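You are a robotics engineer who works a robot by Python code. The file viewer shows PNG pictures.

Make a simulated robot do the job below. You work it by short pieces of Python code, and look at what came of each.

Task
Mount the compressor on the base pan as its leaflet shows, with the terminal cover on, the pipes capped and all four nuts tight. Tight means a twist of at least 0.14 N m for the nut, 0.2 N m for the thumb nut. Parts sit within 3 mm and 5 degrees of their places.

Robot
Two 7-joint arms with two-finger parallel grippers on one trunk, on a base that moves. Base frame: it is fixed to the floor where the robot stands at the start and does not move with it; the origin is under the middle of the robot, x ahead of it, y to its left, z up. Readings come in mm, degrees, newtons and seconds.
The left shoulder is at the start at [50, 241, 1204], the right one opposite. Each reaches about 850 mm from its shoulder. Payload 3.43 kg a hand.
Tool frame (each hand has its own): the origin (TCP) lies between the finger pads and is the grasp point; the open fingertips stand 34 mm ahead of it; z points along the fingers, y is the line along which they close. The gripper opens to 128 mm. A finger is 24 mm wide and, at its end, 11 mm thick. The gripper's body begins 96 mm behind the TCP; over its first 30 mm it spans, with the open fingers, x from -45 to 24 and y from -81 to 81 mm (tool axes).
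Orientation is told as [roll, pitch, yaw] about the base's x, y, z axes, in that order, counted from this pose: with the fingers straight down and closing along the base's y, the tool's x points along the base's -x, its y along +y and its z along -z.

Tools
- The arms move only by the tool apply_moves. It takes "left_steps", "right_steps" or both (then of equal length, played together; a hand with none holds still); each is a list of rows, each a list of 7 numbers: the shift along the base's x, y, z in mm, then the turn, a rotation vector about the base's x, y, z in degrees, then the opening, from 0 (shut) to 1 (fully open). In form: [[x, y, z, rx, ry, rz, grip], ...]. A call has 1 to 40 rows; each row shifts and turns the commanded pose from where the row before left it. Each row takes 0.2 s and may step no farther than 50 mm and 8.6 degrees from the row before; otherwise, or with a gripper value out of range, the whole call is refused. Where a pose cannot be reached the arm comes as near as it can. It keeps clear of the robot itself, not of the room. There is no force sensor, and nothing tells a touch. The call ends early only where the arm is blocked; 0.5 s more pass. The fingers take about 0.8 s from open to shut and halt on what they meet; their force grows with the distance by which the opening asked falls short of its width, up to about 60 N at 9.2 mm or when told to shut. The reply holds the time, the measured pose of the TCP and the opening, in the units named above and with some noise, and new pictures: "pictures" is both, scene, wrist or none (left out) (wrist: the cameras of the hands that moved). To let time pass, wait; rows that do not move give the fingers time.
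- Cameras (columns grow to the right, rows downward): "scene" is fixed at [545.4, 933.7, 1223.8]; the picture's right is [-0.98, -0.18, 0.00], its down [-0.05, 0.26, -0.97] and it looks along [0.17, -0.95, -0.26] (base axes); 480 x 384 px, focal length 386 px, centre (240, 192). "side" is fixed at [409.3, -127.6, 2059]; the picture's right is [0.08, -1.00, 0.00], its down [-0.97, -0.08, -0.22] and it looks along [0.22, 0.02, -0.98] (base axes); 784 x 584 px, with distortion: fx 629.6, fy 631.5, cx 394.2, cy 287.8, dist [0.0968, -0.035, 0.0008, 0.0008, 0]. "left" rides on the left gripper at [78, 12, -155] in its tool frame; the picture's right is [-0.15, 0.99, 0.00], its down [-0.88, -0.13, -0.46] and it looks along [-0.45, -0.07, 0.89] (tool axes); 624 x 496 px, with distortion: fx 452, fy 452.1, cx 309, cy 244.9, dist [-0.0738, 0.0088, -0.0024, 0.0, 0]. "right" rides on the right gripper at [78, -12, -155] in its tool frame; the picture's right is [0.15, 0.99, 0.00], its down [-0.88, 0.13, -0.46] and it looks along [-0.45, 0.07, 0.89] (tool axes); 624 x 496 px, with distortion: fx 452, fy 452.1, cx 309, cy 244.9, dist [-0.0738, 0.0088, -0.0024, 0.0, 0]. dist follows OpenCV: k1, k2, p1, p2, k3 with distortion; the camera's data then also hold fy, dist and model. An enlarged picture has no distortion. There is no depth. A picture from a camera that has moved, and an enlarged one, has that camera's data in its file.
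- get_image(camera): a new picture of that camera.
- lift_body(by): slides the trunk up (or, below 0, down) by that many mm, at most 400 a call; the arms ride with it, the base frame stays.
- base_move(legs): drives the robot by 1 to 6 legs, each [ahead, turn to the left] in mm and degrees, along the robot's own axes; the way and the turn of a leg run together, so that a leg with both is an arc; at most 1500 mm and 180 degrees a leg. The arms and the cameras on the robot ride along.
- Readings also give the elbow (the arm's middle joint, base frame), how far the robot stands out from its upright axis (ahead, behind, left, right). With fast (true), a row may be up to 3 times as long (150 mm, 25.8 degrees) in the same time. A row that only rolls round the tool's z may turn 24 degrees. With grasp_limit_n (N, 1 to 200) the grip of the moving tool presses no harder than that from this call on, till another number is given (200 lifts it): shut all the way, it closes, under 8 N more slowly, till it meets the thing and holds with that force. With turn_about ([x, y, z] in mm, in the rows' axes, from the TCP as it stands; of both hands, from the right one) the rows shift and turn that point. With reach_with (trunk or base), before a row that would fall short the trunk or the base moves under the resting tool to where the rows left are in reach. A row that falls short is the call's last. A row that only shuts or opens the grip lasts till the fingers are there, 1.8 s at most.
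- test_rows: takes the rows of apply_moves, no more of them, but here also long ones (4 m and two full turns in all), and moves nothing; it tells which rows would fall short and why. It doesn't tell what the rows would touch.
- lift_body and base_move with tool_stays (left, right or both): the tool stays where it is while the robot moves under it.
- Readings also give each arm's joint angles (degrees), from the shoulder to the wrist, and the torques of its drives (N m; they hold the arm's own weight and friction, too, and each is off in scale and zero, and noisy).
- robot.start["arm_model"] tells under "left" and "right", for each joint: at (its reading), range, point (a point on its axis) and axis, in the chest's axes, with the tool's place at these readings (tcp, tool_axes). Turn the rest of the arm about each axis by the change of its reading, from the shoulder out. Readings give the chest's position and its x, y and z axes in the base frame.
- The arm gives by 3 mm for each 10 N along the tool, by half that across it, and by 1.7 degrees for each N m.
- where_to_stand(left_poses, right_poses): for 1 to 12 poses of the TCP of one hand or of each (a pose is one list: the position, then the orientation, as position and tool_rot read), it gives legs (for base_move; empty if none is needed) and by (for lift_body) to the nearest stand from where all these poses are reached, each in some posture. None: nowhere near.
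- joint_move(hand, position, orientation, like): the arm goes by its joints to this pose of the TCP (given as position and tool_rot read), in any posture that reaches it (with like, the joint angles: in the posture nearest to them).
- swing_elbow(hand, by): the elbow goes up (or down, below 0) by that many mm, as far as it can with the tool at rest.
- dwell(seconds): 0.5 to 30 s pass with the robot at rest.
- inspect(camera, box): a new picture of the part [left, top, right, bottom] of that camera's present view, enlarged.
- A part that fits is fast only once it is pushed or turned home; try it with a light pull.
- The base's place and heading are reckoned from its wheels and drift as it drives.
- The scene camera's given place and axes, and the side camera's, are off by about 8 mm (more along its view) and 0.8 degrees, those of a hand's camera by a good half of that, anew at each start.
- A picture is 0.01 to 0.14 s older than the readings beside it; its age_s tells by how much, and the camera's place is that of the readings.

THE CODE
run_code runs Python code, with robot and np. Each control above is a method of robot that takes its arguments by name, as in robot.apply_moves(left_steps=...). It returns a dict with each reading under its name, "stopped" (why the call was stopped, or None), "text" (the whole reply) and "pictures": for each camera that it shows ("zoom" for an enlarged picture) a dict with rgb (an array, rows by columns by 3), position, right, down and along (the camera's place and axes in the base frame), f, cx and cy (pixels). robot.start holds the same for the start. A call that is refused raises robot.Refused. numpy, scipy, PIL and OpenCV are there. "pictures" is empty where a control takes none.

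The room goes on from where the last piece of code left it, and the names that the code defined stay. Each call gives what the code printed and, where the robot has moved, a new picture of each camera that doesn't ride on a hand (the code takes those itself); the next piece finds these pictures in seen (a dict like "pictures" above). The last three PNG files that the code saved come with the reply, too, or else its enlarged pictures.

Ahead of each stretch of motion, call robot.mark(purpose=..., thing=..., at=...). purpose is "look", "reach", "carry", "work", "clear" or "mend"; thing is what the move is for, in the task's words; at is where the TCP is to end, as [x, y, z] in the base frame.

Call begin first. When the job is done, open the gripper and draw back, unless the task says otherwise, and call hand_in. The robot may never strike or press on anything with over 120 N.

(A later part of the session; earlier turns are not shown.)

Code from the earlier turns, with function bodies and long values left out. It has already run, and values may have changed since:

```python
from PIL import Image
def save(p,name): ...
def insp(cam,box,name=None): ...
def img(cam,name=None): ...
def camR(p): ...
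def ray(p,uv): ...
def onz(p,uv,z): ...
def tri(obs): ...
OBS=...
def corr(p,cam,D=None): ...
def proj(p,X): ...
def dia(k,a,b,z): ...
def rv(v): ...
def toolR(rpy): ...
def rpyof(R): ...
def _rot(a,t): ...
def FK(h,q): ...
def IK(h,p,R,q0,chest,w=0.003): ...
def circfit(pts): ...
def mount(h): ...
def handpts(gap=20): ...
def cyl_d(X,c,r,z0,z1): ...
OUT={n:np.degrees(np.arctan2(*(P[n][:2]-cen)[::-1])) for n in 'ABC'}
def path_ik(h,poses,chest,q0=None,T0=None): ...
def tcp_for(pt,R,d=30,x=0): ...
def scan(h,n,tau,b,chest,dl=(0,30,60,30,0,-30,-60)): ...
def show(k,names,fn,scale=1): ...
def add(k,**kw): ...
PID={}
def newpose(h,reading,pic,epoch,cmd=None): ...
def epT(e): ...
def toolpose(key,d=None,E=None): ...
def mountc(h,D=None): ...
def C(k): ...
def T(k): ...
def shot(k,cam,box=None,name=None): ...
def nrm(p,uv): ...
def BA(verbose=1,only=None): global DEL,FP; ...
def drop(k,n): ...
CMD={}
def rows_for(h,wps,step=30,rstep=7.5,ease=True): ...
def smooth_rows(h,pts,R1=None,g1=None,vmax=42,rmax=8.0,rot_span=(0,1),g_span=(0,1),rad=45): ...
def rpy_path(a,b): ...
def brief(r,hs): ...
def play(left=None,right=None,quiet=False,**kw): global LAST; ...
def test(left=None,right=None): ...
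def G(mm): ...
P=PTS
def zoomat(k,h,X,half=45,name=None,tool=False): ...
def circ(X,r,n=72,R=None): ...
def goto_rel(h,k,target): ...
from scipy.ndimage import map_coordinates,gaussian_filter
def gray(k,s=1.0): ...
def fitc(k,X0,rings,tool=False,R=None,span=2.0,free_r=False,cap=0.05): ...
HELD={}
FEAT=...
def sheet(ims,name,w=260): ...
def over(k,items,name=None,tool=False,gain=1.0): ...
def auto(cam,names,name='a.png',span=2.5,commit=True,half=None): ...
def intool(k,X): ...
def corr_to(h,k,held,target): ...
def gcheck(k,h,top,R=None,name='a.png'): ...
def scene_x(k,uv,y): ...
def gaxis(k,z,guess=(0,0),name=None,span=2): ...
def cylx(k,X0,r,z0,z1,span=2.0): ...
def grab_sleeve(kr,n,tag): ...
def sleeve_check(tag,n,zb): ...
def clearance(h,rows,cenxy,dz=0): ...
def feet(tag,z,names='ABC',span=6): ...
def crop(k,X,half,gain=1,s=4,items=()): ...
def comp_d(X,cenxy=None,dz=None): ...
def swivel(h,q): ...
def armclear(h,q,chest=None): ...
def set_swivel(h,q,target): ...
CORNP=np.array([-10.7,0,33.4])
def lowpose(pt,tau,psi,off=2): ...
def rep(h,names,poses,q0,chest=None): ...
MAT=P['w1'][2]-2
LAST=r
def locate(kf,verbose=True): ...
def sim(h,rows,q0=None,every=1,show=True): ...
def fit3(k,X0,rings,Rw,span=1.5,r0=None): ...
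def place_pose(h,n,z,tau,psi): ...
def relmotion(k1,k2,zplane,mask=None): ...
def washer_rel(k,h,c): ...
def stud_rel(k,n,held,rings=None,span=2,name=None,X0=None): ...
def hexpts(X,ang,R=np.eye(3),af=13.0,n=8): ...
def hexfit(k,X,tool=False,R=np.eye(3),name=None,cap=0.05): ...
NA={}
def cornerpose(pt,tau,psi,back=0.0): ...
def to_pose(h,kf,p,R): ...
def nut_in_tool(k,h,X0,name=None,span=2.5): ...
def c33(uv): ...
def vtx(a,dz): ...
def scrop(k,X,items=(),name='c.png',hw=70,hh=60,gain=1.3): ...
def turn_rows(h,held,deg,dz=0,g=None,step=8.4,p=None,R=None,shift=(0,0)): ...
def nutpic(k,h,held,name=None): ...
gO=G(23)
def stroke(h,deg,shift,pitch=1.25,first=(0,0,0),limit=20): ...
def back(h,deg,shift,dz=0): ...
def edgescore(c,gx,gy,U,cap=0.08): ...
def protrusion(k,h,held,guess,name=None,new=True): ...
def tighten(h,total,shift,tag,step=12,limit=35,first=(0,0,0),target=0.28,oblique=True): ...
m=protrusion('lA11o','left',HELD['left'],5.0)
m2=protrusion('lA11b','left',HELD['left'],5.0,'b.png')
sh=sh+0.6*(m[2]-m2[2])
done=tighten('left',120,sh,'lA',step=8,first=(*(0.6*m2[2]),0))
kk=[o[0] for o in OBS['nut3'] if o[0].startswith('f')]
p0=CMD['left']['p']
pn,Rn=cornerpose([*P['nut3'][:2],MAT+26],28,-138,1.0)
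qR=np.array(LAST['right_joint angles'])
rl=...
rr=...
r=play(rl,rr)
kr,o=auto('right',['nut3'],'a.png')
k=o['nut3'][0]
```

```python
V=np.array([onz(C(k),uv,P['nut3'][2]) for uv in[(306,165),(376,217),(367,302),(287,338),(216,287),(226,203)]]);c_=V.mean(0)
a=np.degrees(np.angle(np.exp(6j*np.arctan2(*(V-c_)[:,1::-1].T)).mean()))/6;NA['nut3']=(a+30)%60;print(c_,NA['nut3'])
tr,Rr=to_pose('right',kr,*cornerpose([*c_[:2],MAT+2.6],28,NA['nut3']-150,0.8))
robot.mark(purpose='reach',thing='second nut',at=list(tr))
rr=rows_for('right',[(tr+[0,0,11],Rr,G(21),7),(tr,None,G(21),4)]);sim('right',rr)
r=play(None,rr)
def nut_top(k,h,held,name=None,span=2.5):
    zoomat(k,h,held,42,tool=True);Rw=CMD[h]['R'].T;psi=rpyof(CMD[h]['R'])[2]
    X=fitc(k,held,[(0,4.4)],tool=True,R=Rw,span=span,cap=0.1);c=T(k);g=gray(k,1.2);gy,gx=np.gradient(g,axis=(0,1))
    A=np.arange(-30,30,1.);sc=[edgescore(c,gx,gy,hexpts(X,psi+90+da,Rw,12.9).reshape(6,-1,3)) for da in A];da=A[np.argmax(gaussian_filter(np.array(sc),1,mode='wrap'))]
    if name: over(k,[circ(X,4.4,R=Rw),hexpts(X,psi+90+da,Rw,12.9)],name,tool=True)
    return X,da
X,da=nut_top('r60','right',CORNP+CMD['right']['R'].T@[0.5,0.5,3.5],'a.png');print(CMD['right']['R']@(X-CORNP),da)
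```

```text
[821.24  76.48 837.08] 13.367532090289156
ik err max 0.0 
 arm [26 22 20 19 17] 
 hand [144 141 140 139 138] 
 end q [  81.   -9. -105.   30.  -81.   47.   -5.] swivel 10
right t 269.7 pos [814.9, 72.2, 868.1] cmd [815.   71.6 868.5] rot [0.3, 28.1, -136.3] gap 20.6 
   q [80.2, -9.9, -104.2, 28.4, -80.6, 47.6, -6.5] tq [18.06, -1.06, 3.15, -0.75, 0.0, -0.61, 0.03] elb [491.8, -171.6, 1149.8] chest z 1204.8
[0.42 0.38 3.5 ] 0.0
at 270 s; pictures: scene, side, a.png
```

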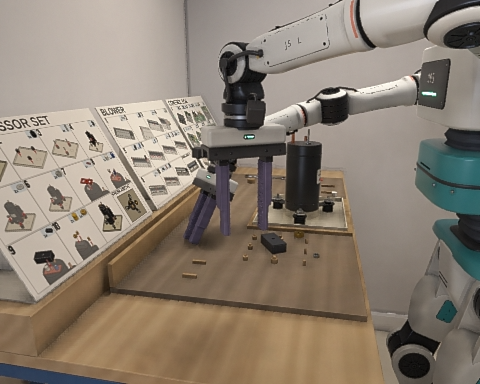

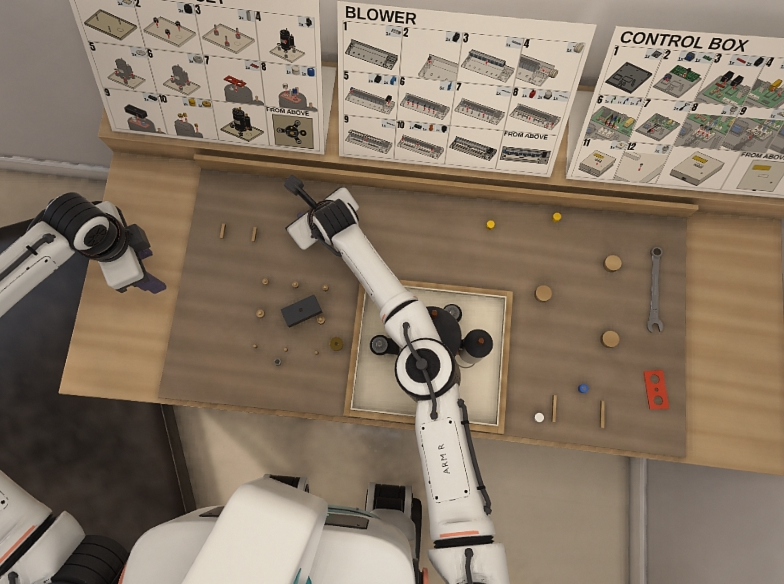

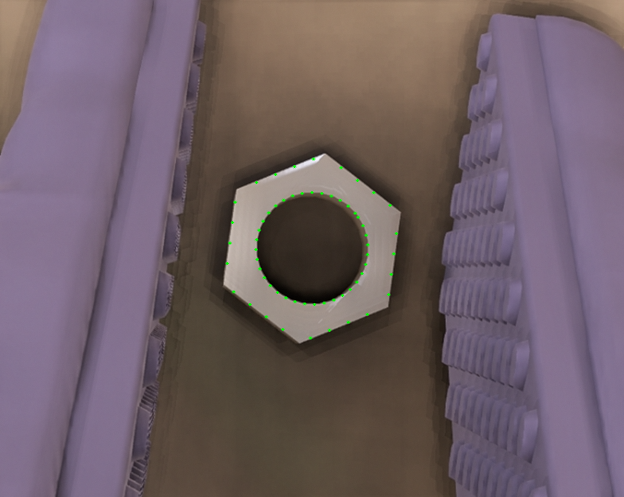

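```python
r=play(None,[[0,0,-0.3,0,0,0,G(21)],[0]*7],grasp_limit_n=16)
X,da=nut_top('r61','right',X,'a.png');HELD['right']=X;print(X,da)
p,R=toolpose(PID['r61']);print('nut top above corner by pose',P['nut3'][2]-(p+R@CORNP)[2])
for dphi in(-50,-45,-40,-35,-30,0,45,50,55,60):
    p,R=place_pose('right','B',876,28,OUT['B']+dphi);print(dphi,round(comp_d(p+handpts(22)@R.T).min(),1),end='; ')
pB,RB=place_pose('right','B',881+6.5+10,28,OUT['B']+48)
rr=smooth_rows('right',[CMD['right']['p']+[-8,-8,110],[790,-130,1000],pB+[45,5,30],pB],rpy_path(rpyof(CMD['right']['R']),[0,28,OUT['B']+48]),0,rot_span=(0.12,0.95),rad=60,vmax=36,rmax=8.4);print(len(rr))
q,_=sim('right',rr);test(None,rr+turn_rows('right',HELD['right'],-88,dz=-20,p=pB,R=RB))
```

```text
right t 271.0 pos [815.0, 72.1, 867.9] cmd [815.   71.6 868.2] rot [0.4, 28.1, -136.3] gap 12.4 
   q [80.2, -9.8, -104.3, 28.5, -80.7, 47.5, -6.3] tq [17.76, -1.68, 3.53, -0.96, 0.08, -0.54, 0.02] elb [491.8, -171.6, 1149.8] chest z 1204.8
[-8.5  -0.02 30.61] -1.0
nut top above corner by pose 4.21148845672451
-50 -6.3; -45 -0.6; -40 5.5; -35 8.5; -30 9.5; 0 17.9; 45 7.3; 50 7.3; 55 7.6; 60 8.2; 22
ik err max 33.9 
 arm [22 31 39 46 54 58 61 63 64 67 70 74 76 76 74 71 67 63 92 91 84 80] 
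 hand [141 146 152 161 170 169 157 148 142 141 141 138 136 124 104  87  73  60  44  31  21  13] 
 end q [  94.   19. -116.   55.  -65.  100. -165.] swivel 24
right_steps right hand would fall short: row 8, 9, 10, 11, 12, 14 (row 8: the arm is stretched; short by 5.0 mm and 2.0 degrees; another posture of the arm reaches the last pose; with reach_with the robot looks for a place from which the rows are in reach)
at 271 s; pictures: scene, side, a.png
```

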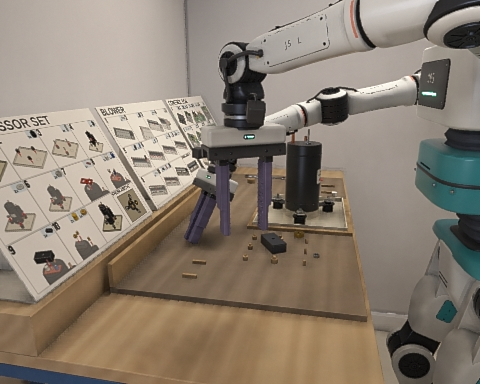

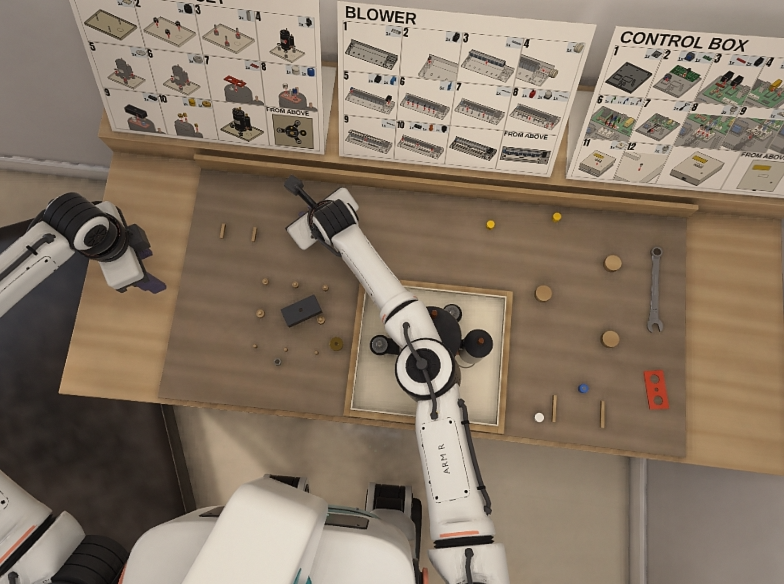

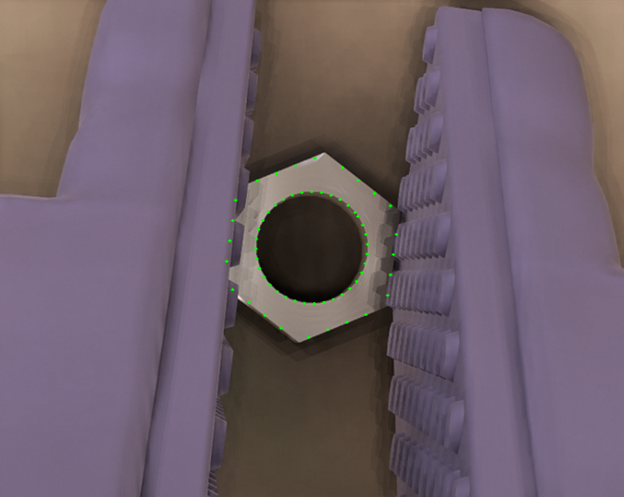

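```python
import inspect
pB,RB=place_pose('right','B',881+6.5+10,28,OUT['B']+48)
print(pB,rpyof(RB))
p=CMD['right']['p'];a=rpyof(CMD['right']['R']);b=np.array([0,28,OUT['B']+48])
def mkR(a,b,dip):
    a=np.array(a,float);b=np.array(b,float)
    return lambda t: toolR(a+(b-a)*t+np.array([0,-dip*np.sin(np.pi*t),0]))
for pts,span,dip in [([p+[-8,-8,90],[740,-90,965],pB+[45,5,35],pB],(0.15,0.95),10),
                     ([p+[-8,-8,90],[730,-100,960],pB+[40,5,35],pB],(0.15,0.92),16),
                     ([p+[-8,-8,90],[735,-120,950],pB+[40,0,30],pB],(0.15,0.92),20),
                     ([p+[-8,-8,100],[720,-80,990],pB+[45,5,45],pB],(0.15,0.92),12)]:
    rr=smooth_rows('right',pts,mkR(a,b,dip),rot_span=span)
    print(len(rr));sim('right',rr);test(right=rr)
```

```text
[ 645.64 -219.53  928.52] [ 0.   28.   16.75]
25
ik err max 0.0 
 arm [ 21  27  35  44  50  56  60  64  67  70  74  79  82  87  91  95  99 101 101 100  97  92  86  77  73] 
 hand [140 143 148 155 166 172 169 153 137 124 112 103  94  82  74  72  77  68  62  57  47  36  26  19  13] 
 end q [  87.   21. -100.   55.  -78.  107. -163.] swivel 9
right_steps every row is in reach
27
ik err max 0.0 
 arm [ 21  26  33  41  48  53  57  60  62  64  69  75  79  83  86  90  94  97 101 104 105 102  98  90  80  77  74] 
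 hand [139 142 147 151 165 176 181 170 155 141 126 114 103  93  79  68  64  66  70  62  58  51  41  32  24  18  13] 
 end q [  88.   21. -101.   55.  -77.  106. -163.] swivel 9
right_steps every row is in reach
27
ik err max 1.0 
 arm [ 21  26  33  41  49  53  61  68  67  64  64  69  76  80  83  86  90  94  98 102 104 102  98  91  81  78  74] 
 hand [139 142 147 151 168 180 184 174 160 146 132 119 108  98  83  72  67  69  64  63  64  56  45  35  26  19  13] 
 end q [  88.   21. -101.   55.  -76.  106. -163.] swivel 10
right_steps every row is in reach
26
ik err max 0.0 
 arm [ 21  27  35  44  51  56  61  66  71  77  85  91  97 101 104 107 109 111 112 110 106 100  92  81  77  73] 
 hand [140 143 148 154 168 179 181 168 152 135 119 104  93  84  73  67  69  66  59  56  52  42  33  25  18  13] 
 end q [  87.   21. -100.   55.  -78.  107. -163.] swivel 9
right_steps every row is in reach
at 271 s; pictures: scene, side
```

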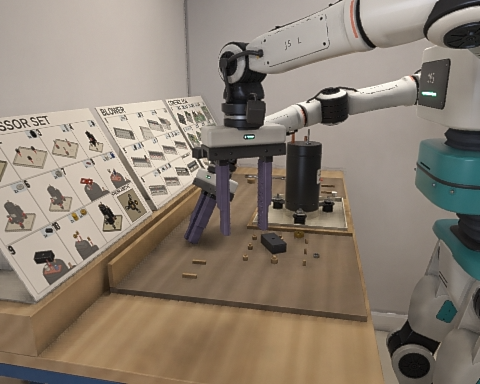

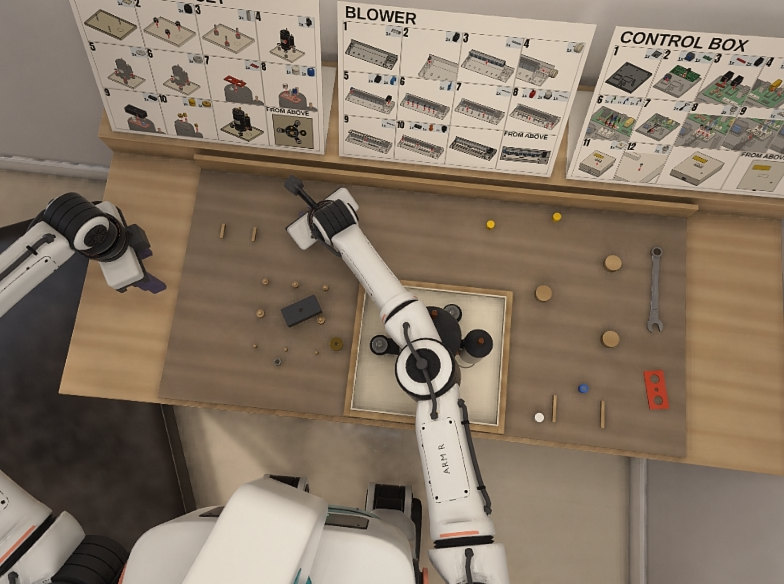

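```python
robot.mark(purpose='carry',thing='nut',at=[float(x) for x in pB])
rr=smooth_rows('right',[p+[-8,-8,100],[720,-80,990],pB+[45,5,45],pB],mkR(a,b,12),rot_span=(0.15,0.92))
r=play(right=rr)
X,da=nut_top('nB0','right',HELD['right'],'nB0.png')
print(X,da,HELD['right'])
shot('nB0w','right',name='nB0w.png');
```

```text
right t 276.6 pos [645.1, -219.8, 928.9] cmd [ 645.6 -219.5  928.5] rot [0.1, 28.0, 17.0] gap 12.3 
   q [87.5, 20.8, -99.8, 54.5, -77.6, 106.8, -163.0] tq [16.57, -0.34, 4.97, -0.82, 0.26, 0.55, 0.0] elb [493.5, -334.1, 1184.7] chest z 1204.6
[-8.38  0.   30.67] -2.0 [-8.5  -0.02 30.61]
at 277 s; pictures: scene, side, nB0.png, nB0w.png
```

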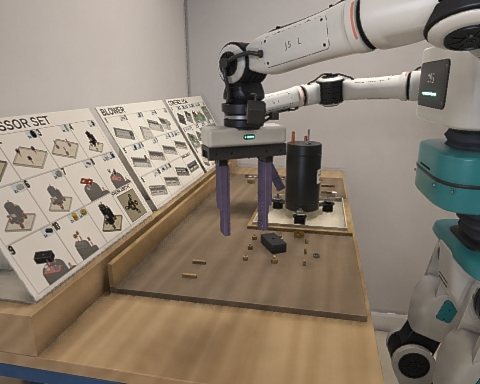

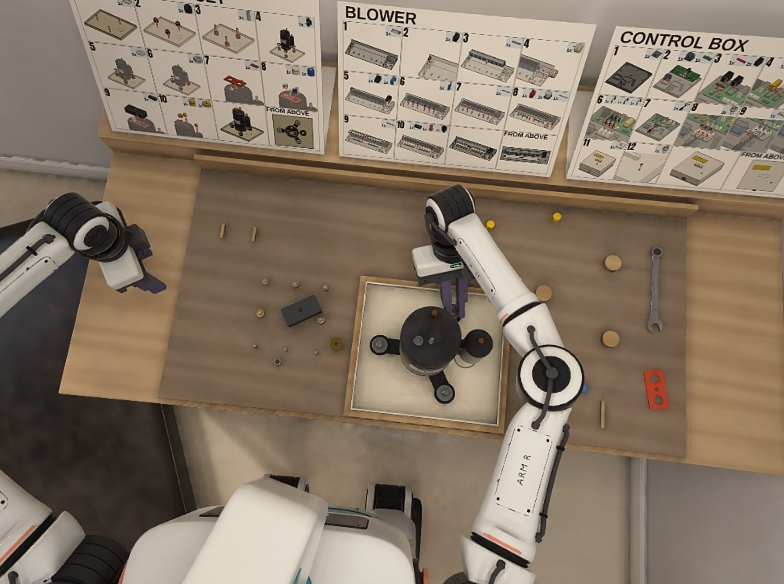

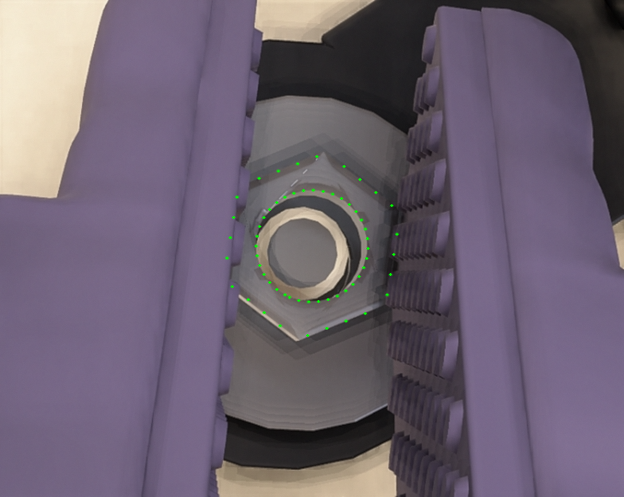

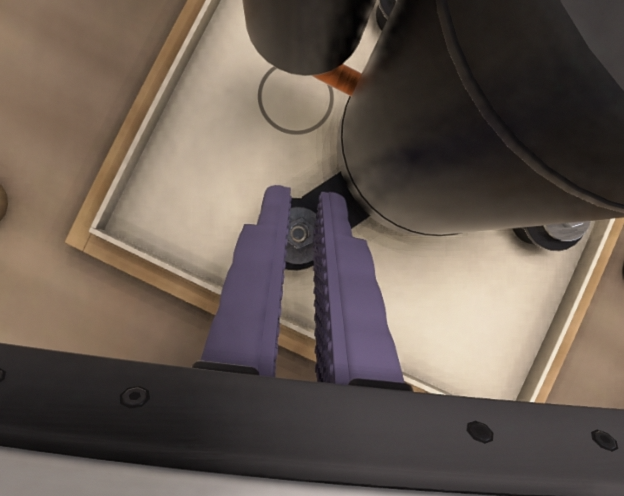

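```python
HELD['right']=np.array([-8.4,0,30.65])
print(FEAT['B'])
d=stud_rel('nB0','B',HELD['right'],rings=[(0,3.0)],span=2.5,name='s.png')
print(toolpose(PID['nB0'])[0],CMD['right']['p'])
print(C('nB0')['position'])
```

```text
[(0, 3), (-1, 4)]
B target - held [ -0.05  -0.02 -16.29] (fit vs map [-0.16  0.25] )
[ 645.64 -219.26  928.37] [ 645.64 -219.53  928.52]
[ 650.21 -227.43 1105.87]
at 277 s; pictures: s.png
```

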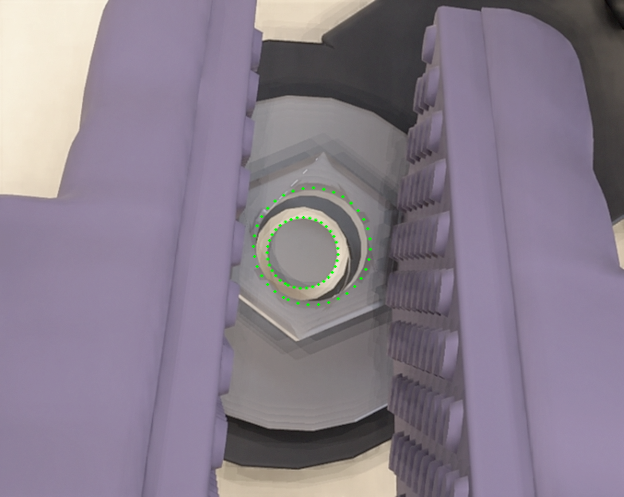

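```python
robot.mark(purpose='carry',thing='nut',at=[float(x) for x in CMD['right']['p']+[0,0,-16.3]])
r=play(right=[[0,0,-7,0,0,0,0],[0,0,-4,0,0,0,0],[0,0,-3,0,0,0,0],[0,0,-2.3,0,0,0,0]])
X,da=nut_top('nB1','right',HELD['right'])
print(X,da)
d=stud_rel('nB1','B',X,rings=[(0,3.0)],span=1.5,name='s.png')
```

```text
right t 277.7 pos [644.7, -219.7, 912.4] cmd [ 645.6 -219.5  912.2] rot [0.3, 28.2, 16.8] gap 12.3 
   q [85.8, 20.1, -100.2, 53.0, -78.2, 105.4, -163.8] tq [17.56, -0.54, 5.0, -0.7, -0.01, 0.23, 0.06] elb [495.0, -329.4, 1179.3] chest z 1204.5
[-8.16 -0.08 30.78] 0.0
B target - held [0.22 0.06 0.57] (fit vs map [-0.63  0.9 ] )
at 278 s; pictures: scene, side, s.png
```

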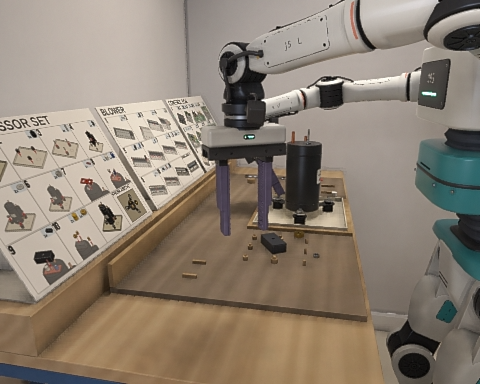

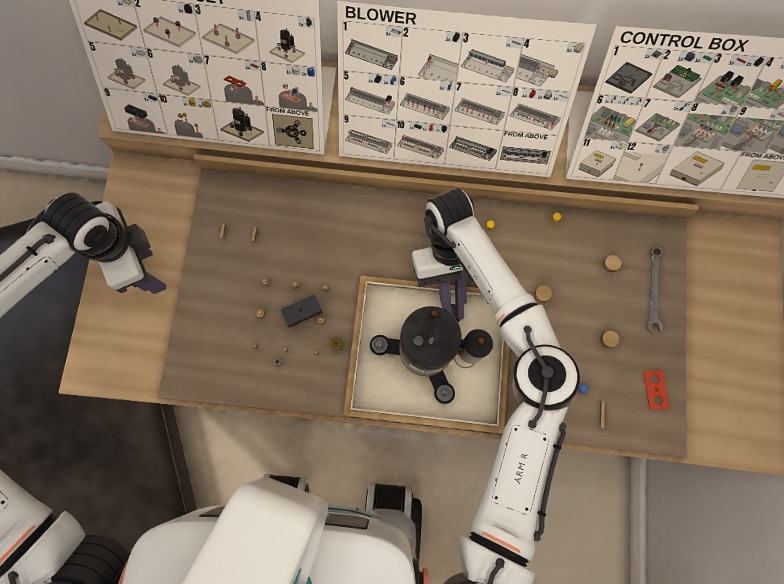

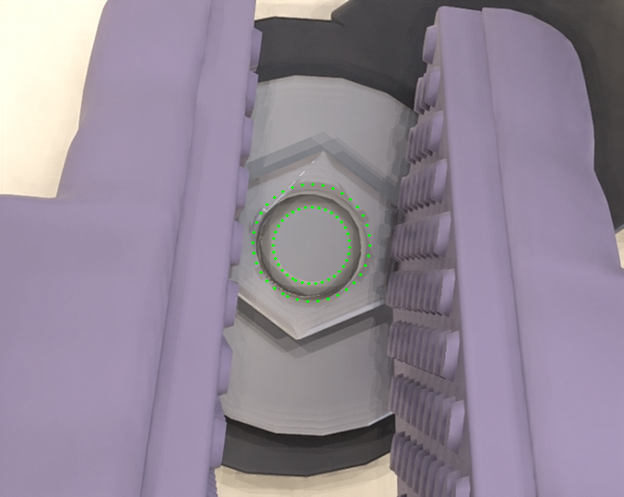

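```python
robot.mark(purpose='work',thing='nut',at=[float(x) for x in CMD['right']['p']])
rows=turn_rows('right',HELD['right'],-84,dz=-0.3,g=0)
sim('right',rows);test(right=rows)
r=stroke('right',84,(0,0),first=(0,0,-0.9));brief(r,['right'])
X,da=nut_top('nB2','right',HELD['right'],'s.png');print(X,da)
shot('nB2w','right',name='w.png');
TURN={'B':84}
```

```text
ik err max 0.0 
 arm [66 68 71 76 81 86 91 96 98 97] 
 hand [12 12 13 15 17 17 16 14 13 10] 
 end q [ 83.  48. -94.  77. -64.  78. -89.] swivel 4
right_steps every row is in reach
right t 280.5 pos [641.0, -228.2, 912.6] cmd [ 641.7 -228.   911. ] rot [0.1, 28.0, -67.4] gap 12.3 
   q [82.3, 47.9, -93.5, 77.1, -64.5, 77.8, -88.5] tq [14.51, 0.55, 7.16, -0.45, 0.3, -0.74, 0.02] elb [419.8, -460.2, 1174.3] chest z 1204.9
[-8.54  0.06 30.58] -2.0
at 280 s; pictures: scene, side, s.png, w.png
```

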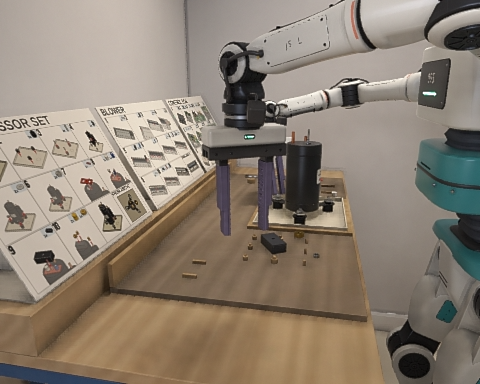

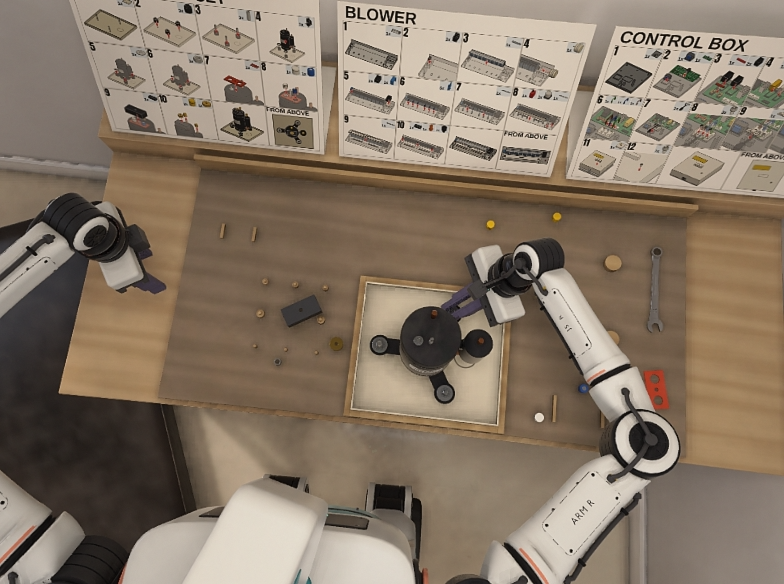

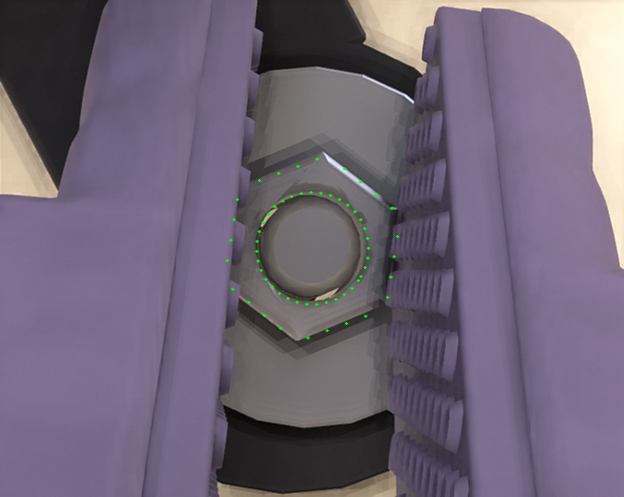

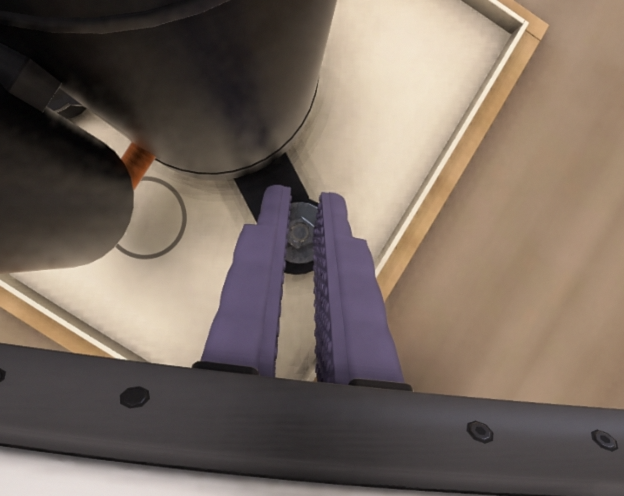

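```python
def stud_tool(k,h,held,name=None,span=3):
    """stud tip (r=3) in the hand camera; offset stud - held in base axes"""
    zoomat(k,h,held,42,tool=True);Rw=CMD[h]['R'].T
    X=fitc(k,held,[(0,4.4)],tool=True,R=Rw,span=span,cap=0.1)
    psi=rpyof(CMD[h]['R'])[2];c=T(k);g=gray(k,1.2);gy,gx=np.gradient(g,axis=(0,1))
    A=np.arange(-30,30,1.);sc=[edgescore(c,gx,gy,hexpts(X,psi+90+da,Rw,12.9).reshape(6,-1,3)) for da in A];da=A[np.argmax(gaussian_filter(np.array(sc),1,mode='wrap'))]
    im=over(k,[circ(X,4.4,R=Rw),hexpts(X,psi+90+da,Rw,12.9)],name,tool=True)
    return (CMD[h]['R']@(X-held))[:2].round(2),da,im
r=play(right=[[0,0,0,0,0,0,gO]],quiet=True);print(r['right_position'],CMD['right']['p'])
d1,da1,im1=stud_tool('nB3','right',HELD['right']);print(d1,da1)
r=play(right=turn_rows('right',HELD['right'],84,g=gO),quiet=True);print(r['right_position'],CMD['right']['p'])
d0,da0,im0=stud_tool('nB4','right',HELD['right']);print(d0,da0)
Image.fromarray(np.hstack([im1,im0])).save('s.png')
```

```text
[642.7, -227.0, 911.2] [ 641.66 -227.97  911.02]
[-1.38 -0.28] 0.0
[644.1, -219.5, 912.2] [ 645.64 -219.53  911.02]
[-0.05 -0.02] 27.0
at 284 s; pictures: scene, side, s.png
```

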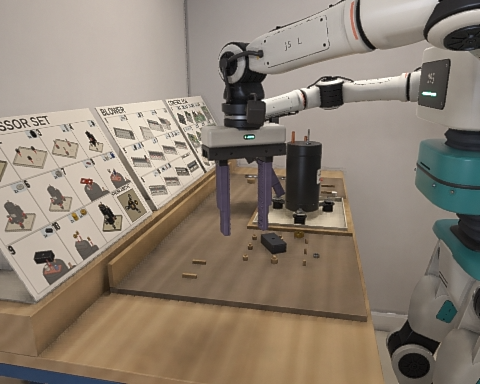

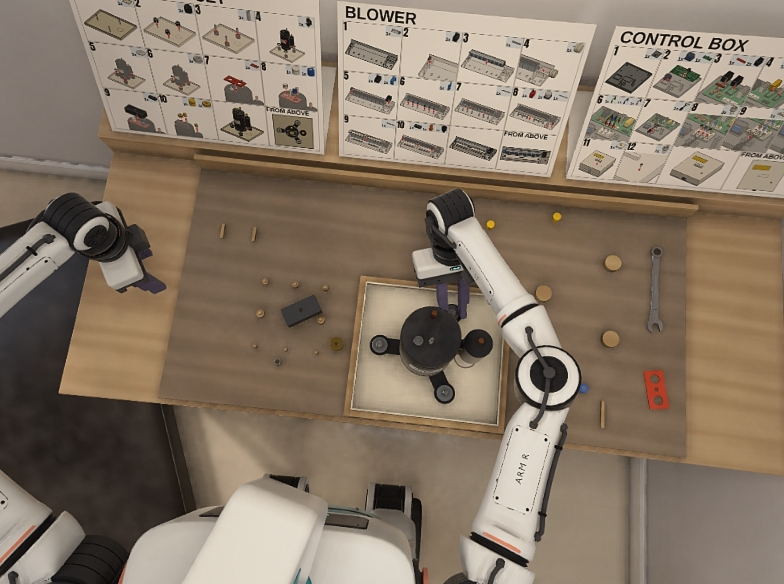

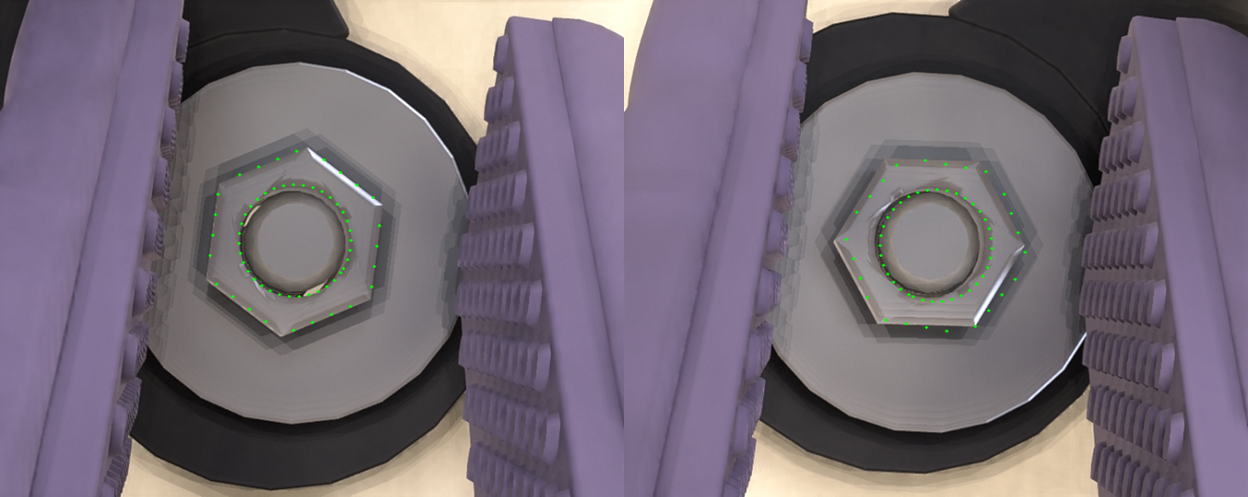

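```python
def stud_tool(k,h,held,name=None,span=3,pr=0):
    zoomat(k,h,held,42,tool=True);Rw=CMD[h]['R'].T
    X=fitc(k,held+Rw@[0,0,pr],[(0,3.0),(-1,4.0)],tool=True,R=Rw,span=span,cap=0.1);Xn=X-Rw@[0,0,pr]
    psi=rpyof(CMD[h]['R'])[2];c=T(k);g=gray(k,1.2);gy,gx=np.gradient(g,axis=(0,1))
    A=np.arange(-30,30,1.);sc=[edgescore(c,gx,gy,hexpts(Xn,psi+90+da,Rw,12.9).reshape(6,-1,3)) for da in A];da=A[np.argmax(gaussian_filter(np.array(sc),1,mode='wrap'))]
    im=over(k,[circ(X,3,R=Rw),hexpts(Xn,psi+90+da,Rw,12.9)],name,tool=True)
    return (CMD[h]['R']@(Xn-held))[:2].round(2),da,im
SH=(-1.2,-0.1);ims=[]
for i in range(3):
    r=stroke('right',84,SH,first=(0,0,0));TURN['B']+=84
    d,da,im=stud_tool(f'nB5{i}','right',HELD['right']);ims.append(im[100:400,160:460])
    print(TURN['B'],'gap',r['right_finger_gap'],r['right_position'],CMD['right']['p'],d,da,r['right_joint torques'][4:])
    r=back('right',84,SH)
    d,da,im=stud_tool(f'nB6{i}','right',HELD['right']);ims.append(im[100:400,160:460]);print('  open',d,da,r['right_position'])
sheet(ims,'s.png')
```

```text
168 gap 14.0 [640.7, -229.2, 912.4] [ 640.46 -228.07  910.73] [-0.37  0.75] -24.0 [1.24, 0.41, -0.01]
  open [-1.03 -0.02] 13.0 [645.4, -218.7, 910.5]
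252 gap 12.4 [641.0, -228.3, 911.0] [ 640.46 -228.07  910.44] [-0.14  0.26] 0.0 [0.59, -0.18, -0.02]
  open [-0.61 -0.26] -27.0 [645.9, -218.4, 910.6]
336 gap 13.9 [641.6, -227.3, 911.0] [ 640.46 -228.07  910.15] [-0.21  0.54] -22.0 [1.06, 0.08, -0.07]
  open [-1.29  0.37] 13.0 [646.3, -219.2, 912.8]
at 303 s; pictures: scene, side, s.png
```

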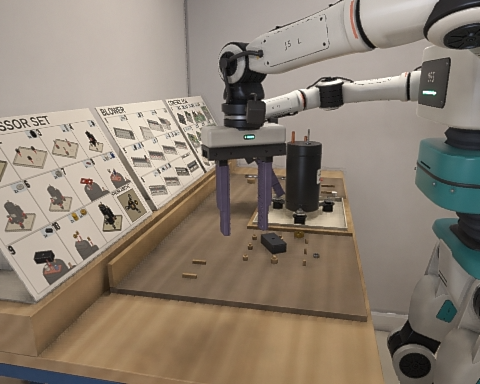

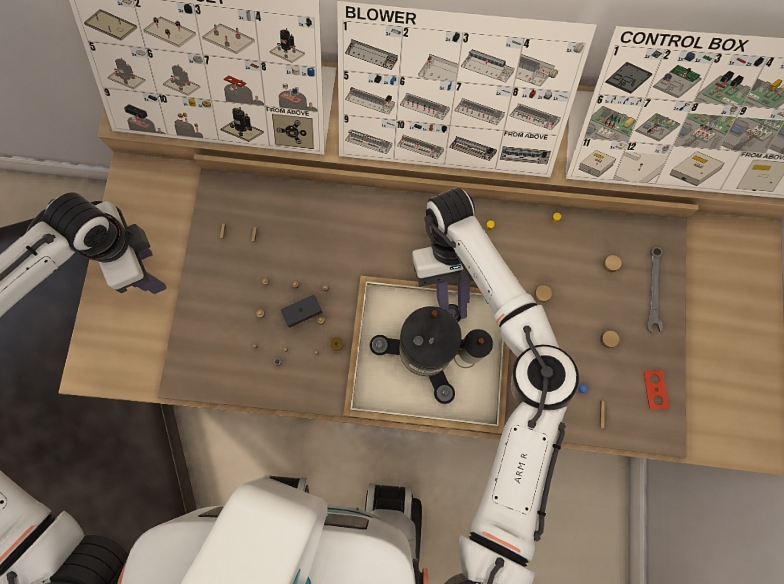

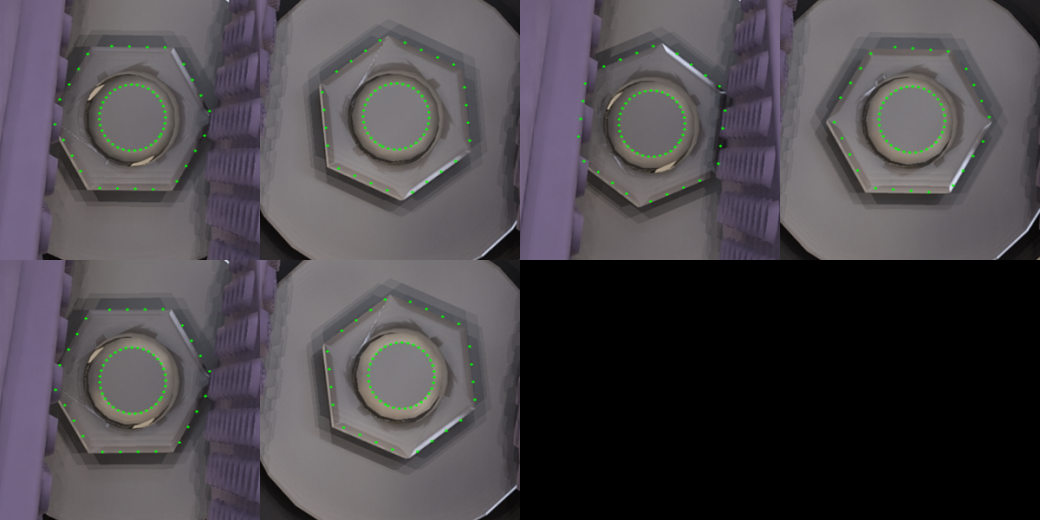

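```python
TURN['B']=348
SH=(-0.4,0.0);ims=[];da_open=13
for i in range(5):
    r=stroke('right',84,SH,first=(-0.8,0,0) if i==0 else (0,0,0))
    d,da,im=stud_tool(f'nB7{i}','right',HELD['right'],pr=TURN['B']/360*1.25);ims.append(im[100:400,160:460])
    gain=84+((da_open-da+30)%60-30);TURN['B']+=gain
    print(TURN['B'],'gain',gain,'gap',r['right_finger_gap'],r['right_position'],CMD['right']['p'],d,da,r['right_joint torques'][4:])
    if abs(r['right_joint torques'][6])>0.15: break
    r=back('right',84,SH)
    d,da_open,im=stud_tool(f'nB8{i}','right',HELD['right'],pr=TURN['B']/360*1.25);ims.append(im[100:400,160:460]);print('  open',d,da_open,r['right_position'])
sheet(ims,'s.png')
zoomat('scB','scene',P['B'],20,'scB.png');
```

```text
445.0 gain 97.0 gap 12.3 [640.9, -227.3, 910.1] [ 640.46 -227.97  909.86] [-0.26  0.61] 0.0 [1.3, 0.51, -0.03]
  open [ 0.05 -0.4 ] -25.0 [644.5, -218.7, 911.3]
503.0 gain 58.0 gap 12.4 [641.3, -228.8, 912.8] [ 640.46 -227.97  909.57] [-0.54  1.36] 1.0 [1.43, 0.13, 0.05]
  open [-0.3  -0.19] -24.0 [645.4, -218.7, 912.6]
562.0 gain 59.0 gap 12.2 [641.5, -228.0, 912.8] [ 640.46 -227.97  909.27] [-0.59  1.38] 1.0 [1.26, 0.36, 0.06]
  open [-0.35 -0.47] -25.0 [645.3, -219.5, 910.9]
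621.0 gain 59.0 gap 12.4 [640.5, -230.4, 911.1] [ 640.46 -227.97  908.98] [-0.61  1.48] 0.0 [1.46, 0.28, -0.1]
  open [-0.35 -0.3 ] -24.0 [645.2, -219.9, 910.7]
682.0 gain 61.0 gap 12.0 [642.0, -229.1, 911.2] [ 640.46 -227.97  908.69] [-0.8   1.78] -1.0 [1.66, 0.34, 0.0]
  open [-0.59 -0.07] -24.0 [646.2, -220.6, 911.5]
at 336 s; pictures: scene, side, s.png, scB.png
```

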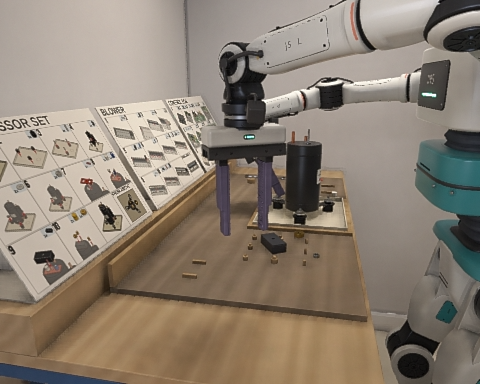

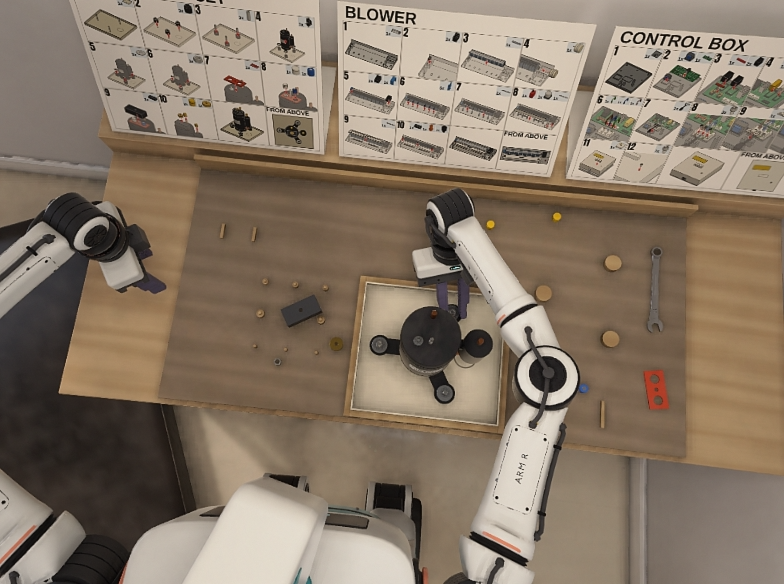

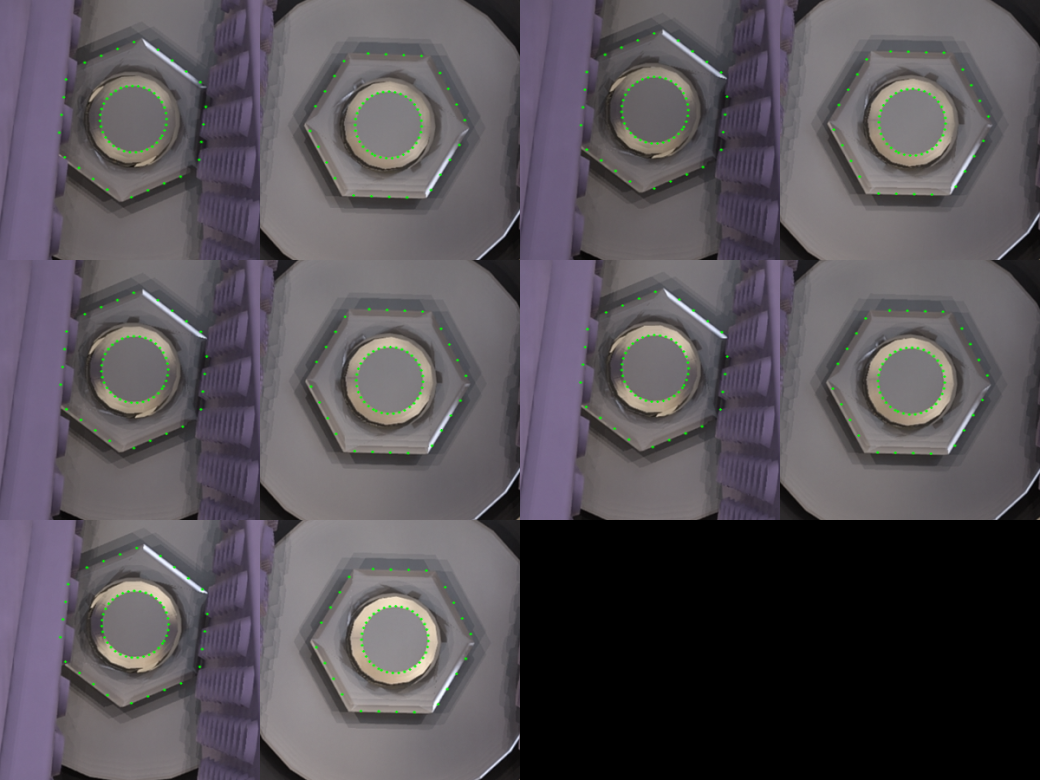

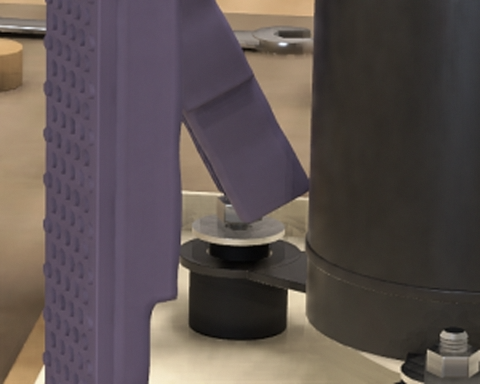

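```python
print(CORNP,CMD['right']['p']+CMD['right']['R']@CORNP)
k='scB';p_,R_=CMD['right']['p'],CMD['right']['R']
fing=[p_+R_@np.array([x,y,z]) for x,y,z in[(-12,11.5,34),(-12,22.5,34),(12,22.5,34),(12,11.5,34),(-12,22.5,0),(12,22.5,0)]]
B=P['B']
im=over(k,[circ(np.array([B[0],B[1],870.]),15),circ(np.array([B[0],B[1],878.6]),7.4),np.array(fing)],gain=1.5)
Image.fromarray(im[100:330,130:370]).resize((960,920),Image.BICUBIC).save('s.png')
for dphi in (48,51,54,-36,-40,-44,-48):
    pp,RR=place_pose('right','B',877,28,OUT['B']+dphi)
    print(dphi,[round(float(comp_d(pp+handpts(g)@RR.T).min()),1) for g in(13,20,23)])
```

```text
[-10.7   0.   33.4] [ 638.88 -221.33  874.18]
48 [10.8, 8.1, 6.9]
51 [11.0, 8.2, 7.0]
54 [11.4, 8.4, 7.1]
-36 [10.6, 8.9, 8.2]
-40 [5.6, 5.6, 5.6]
-44 [0.6, 0.6, 0.6]
-48 [-4.0, -4.0, -4.0]
at 336 s; pictures: s.png
```

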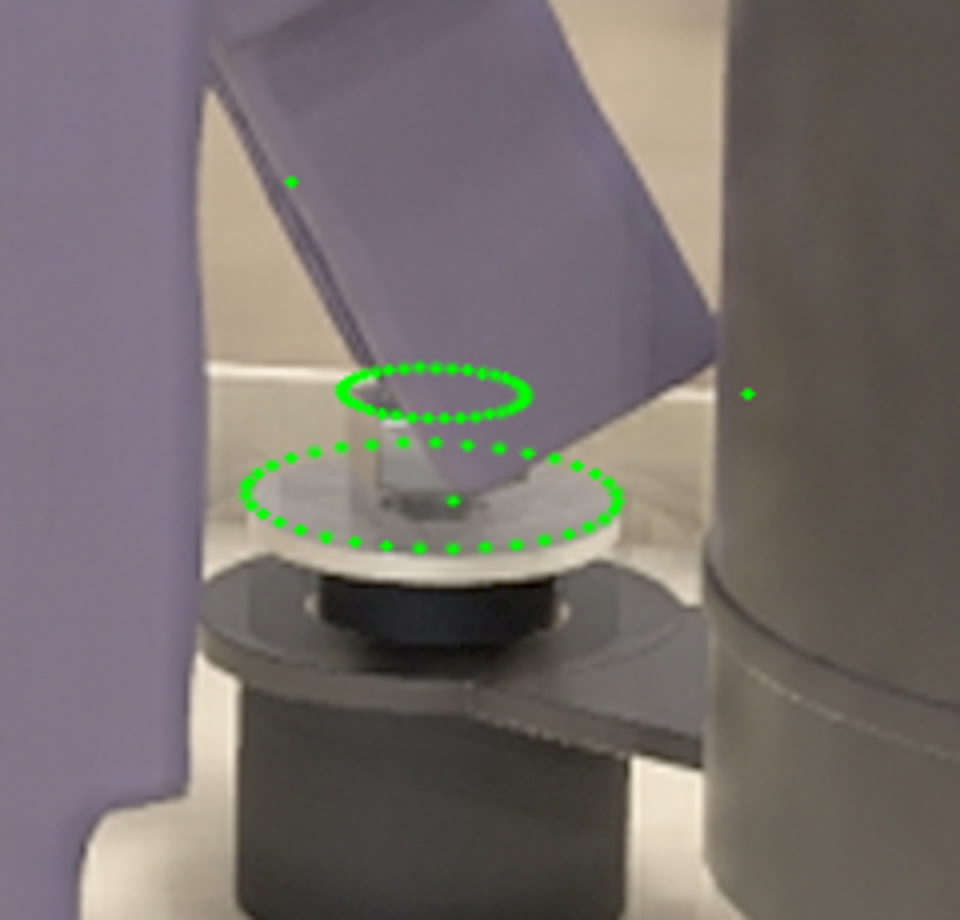

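```python
rows=turn_rows('right',HELD['right'],7,dz=-1.5,g=gO)
test(right=rows);sim('right',rows)
r=play(right=rows);print(r['text'].split('\n')[13])
d,da_open,im=stud_tool(f'nB9','right',HELD['right'],pr=2.4);print(d,da_open);ims=[]
for i in range(2):
    r=stroke('right',94,SH,pitch=1.5)
    d,da,im=stud_tool(f'nB10{i}','right',HELD['right'],pr=TURN['B']/360*1.25);ims.append(im[100:400,160:460])
    gain=94+((da_open-da+20)%60-20);TURN['B']+=gain
    print(TURN['B'],'gain',gain,'gap',r['right_finger_gap'],r['right_position'],CMD['right']['p'],d,da,r['right_joint torques'][4:])
    if i==0: shot('w','right',name='w.png')
    if abs(r['right_joint torques'][6])>0.15: break
    r=back('right',94,SH)
    d,da_open,im=stud_tool(f'nB11{i}','right',HELD['right'],pr=TURN['B']/360*1.25);ims.append(im[100:400,160:460]);print('  open',d,da_open,r['right_position'],r['right_joint angles'])
sheet(ims,'s.png')
```

```text
right_steps every row is in reach
ik err max 0.0 
 arm [54] 
 hand [6] 
 end q [  85.   20. -100.   55.  -81.  106. -168.] swivel 8
right t 336.8 pos [644.4, -219.8, 907.9] cmd [ 644.5 -218.7  907.2] rot [0.3, 28.1, 23.8] gap 23.0 
   q [85.6, 19.6, -99.6, 54.7, -81.1, 106.1, -168.3] tq [17.09, -0.08, 4.76, -0.64, 0.19, 0.52, 0.06] elb [494.0, -325.5, 1175.3] chest z 1203.4
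right joints allow a turn about the tool's z of: [350.0, 0.0]
[-0.35 -0.45] 29.0
777.0 gain 95.0 gap 14.0 [640.0, -229.0, 909.3] [ 640.12 -228.1   906.8 ] [-0.12  0.42] 28.0 [1.1, 0.4, -0.07]
  open [0.82 0.05] -7.0 [643.6, -219.9, 910.3] [84.9, 19.8, -99.0, 54.8, -81.8, 106.0, -168.3]
865.0 gain 88.0 gap 12.3 [640.0, -226.1, 909.7] [ 640.12 -228.1   906.41] [ 0.37 -0.73] -1.0 [0.59, 0.76, 0.1]
  open [0.73 0.19] 26.0 [643.4, -219.3, 909.6] [84.9, 19.7, -99.2, 54.7, -81.7, 105.9, -168.8]
at 353 s; pictures: scene, side, w.png, s.png
```

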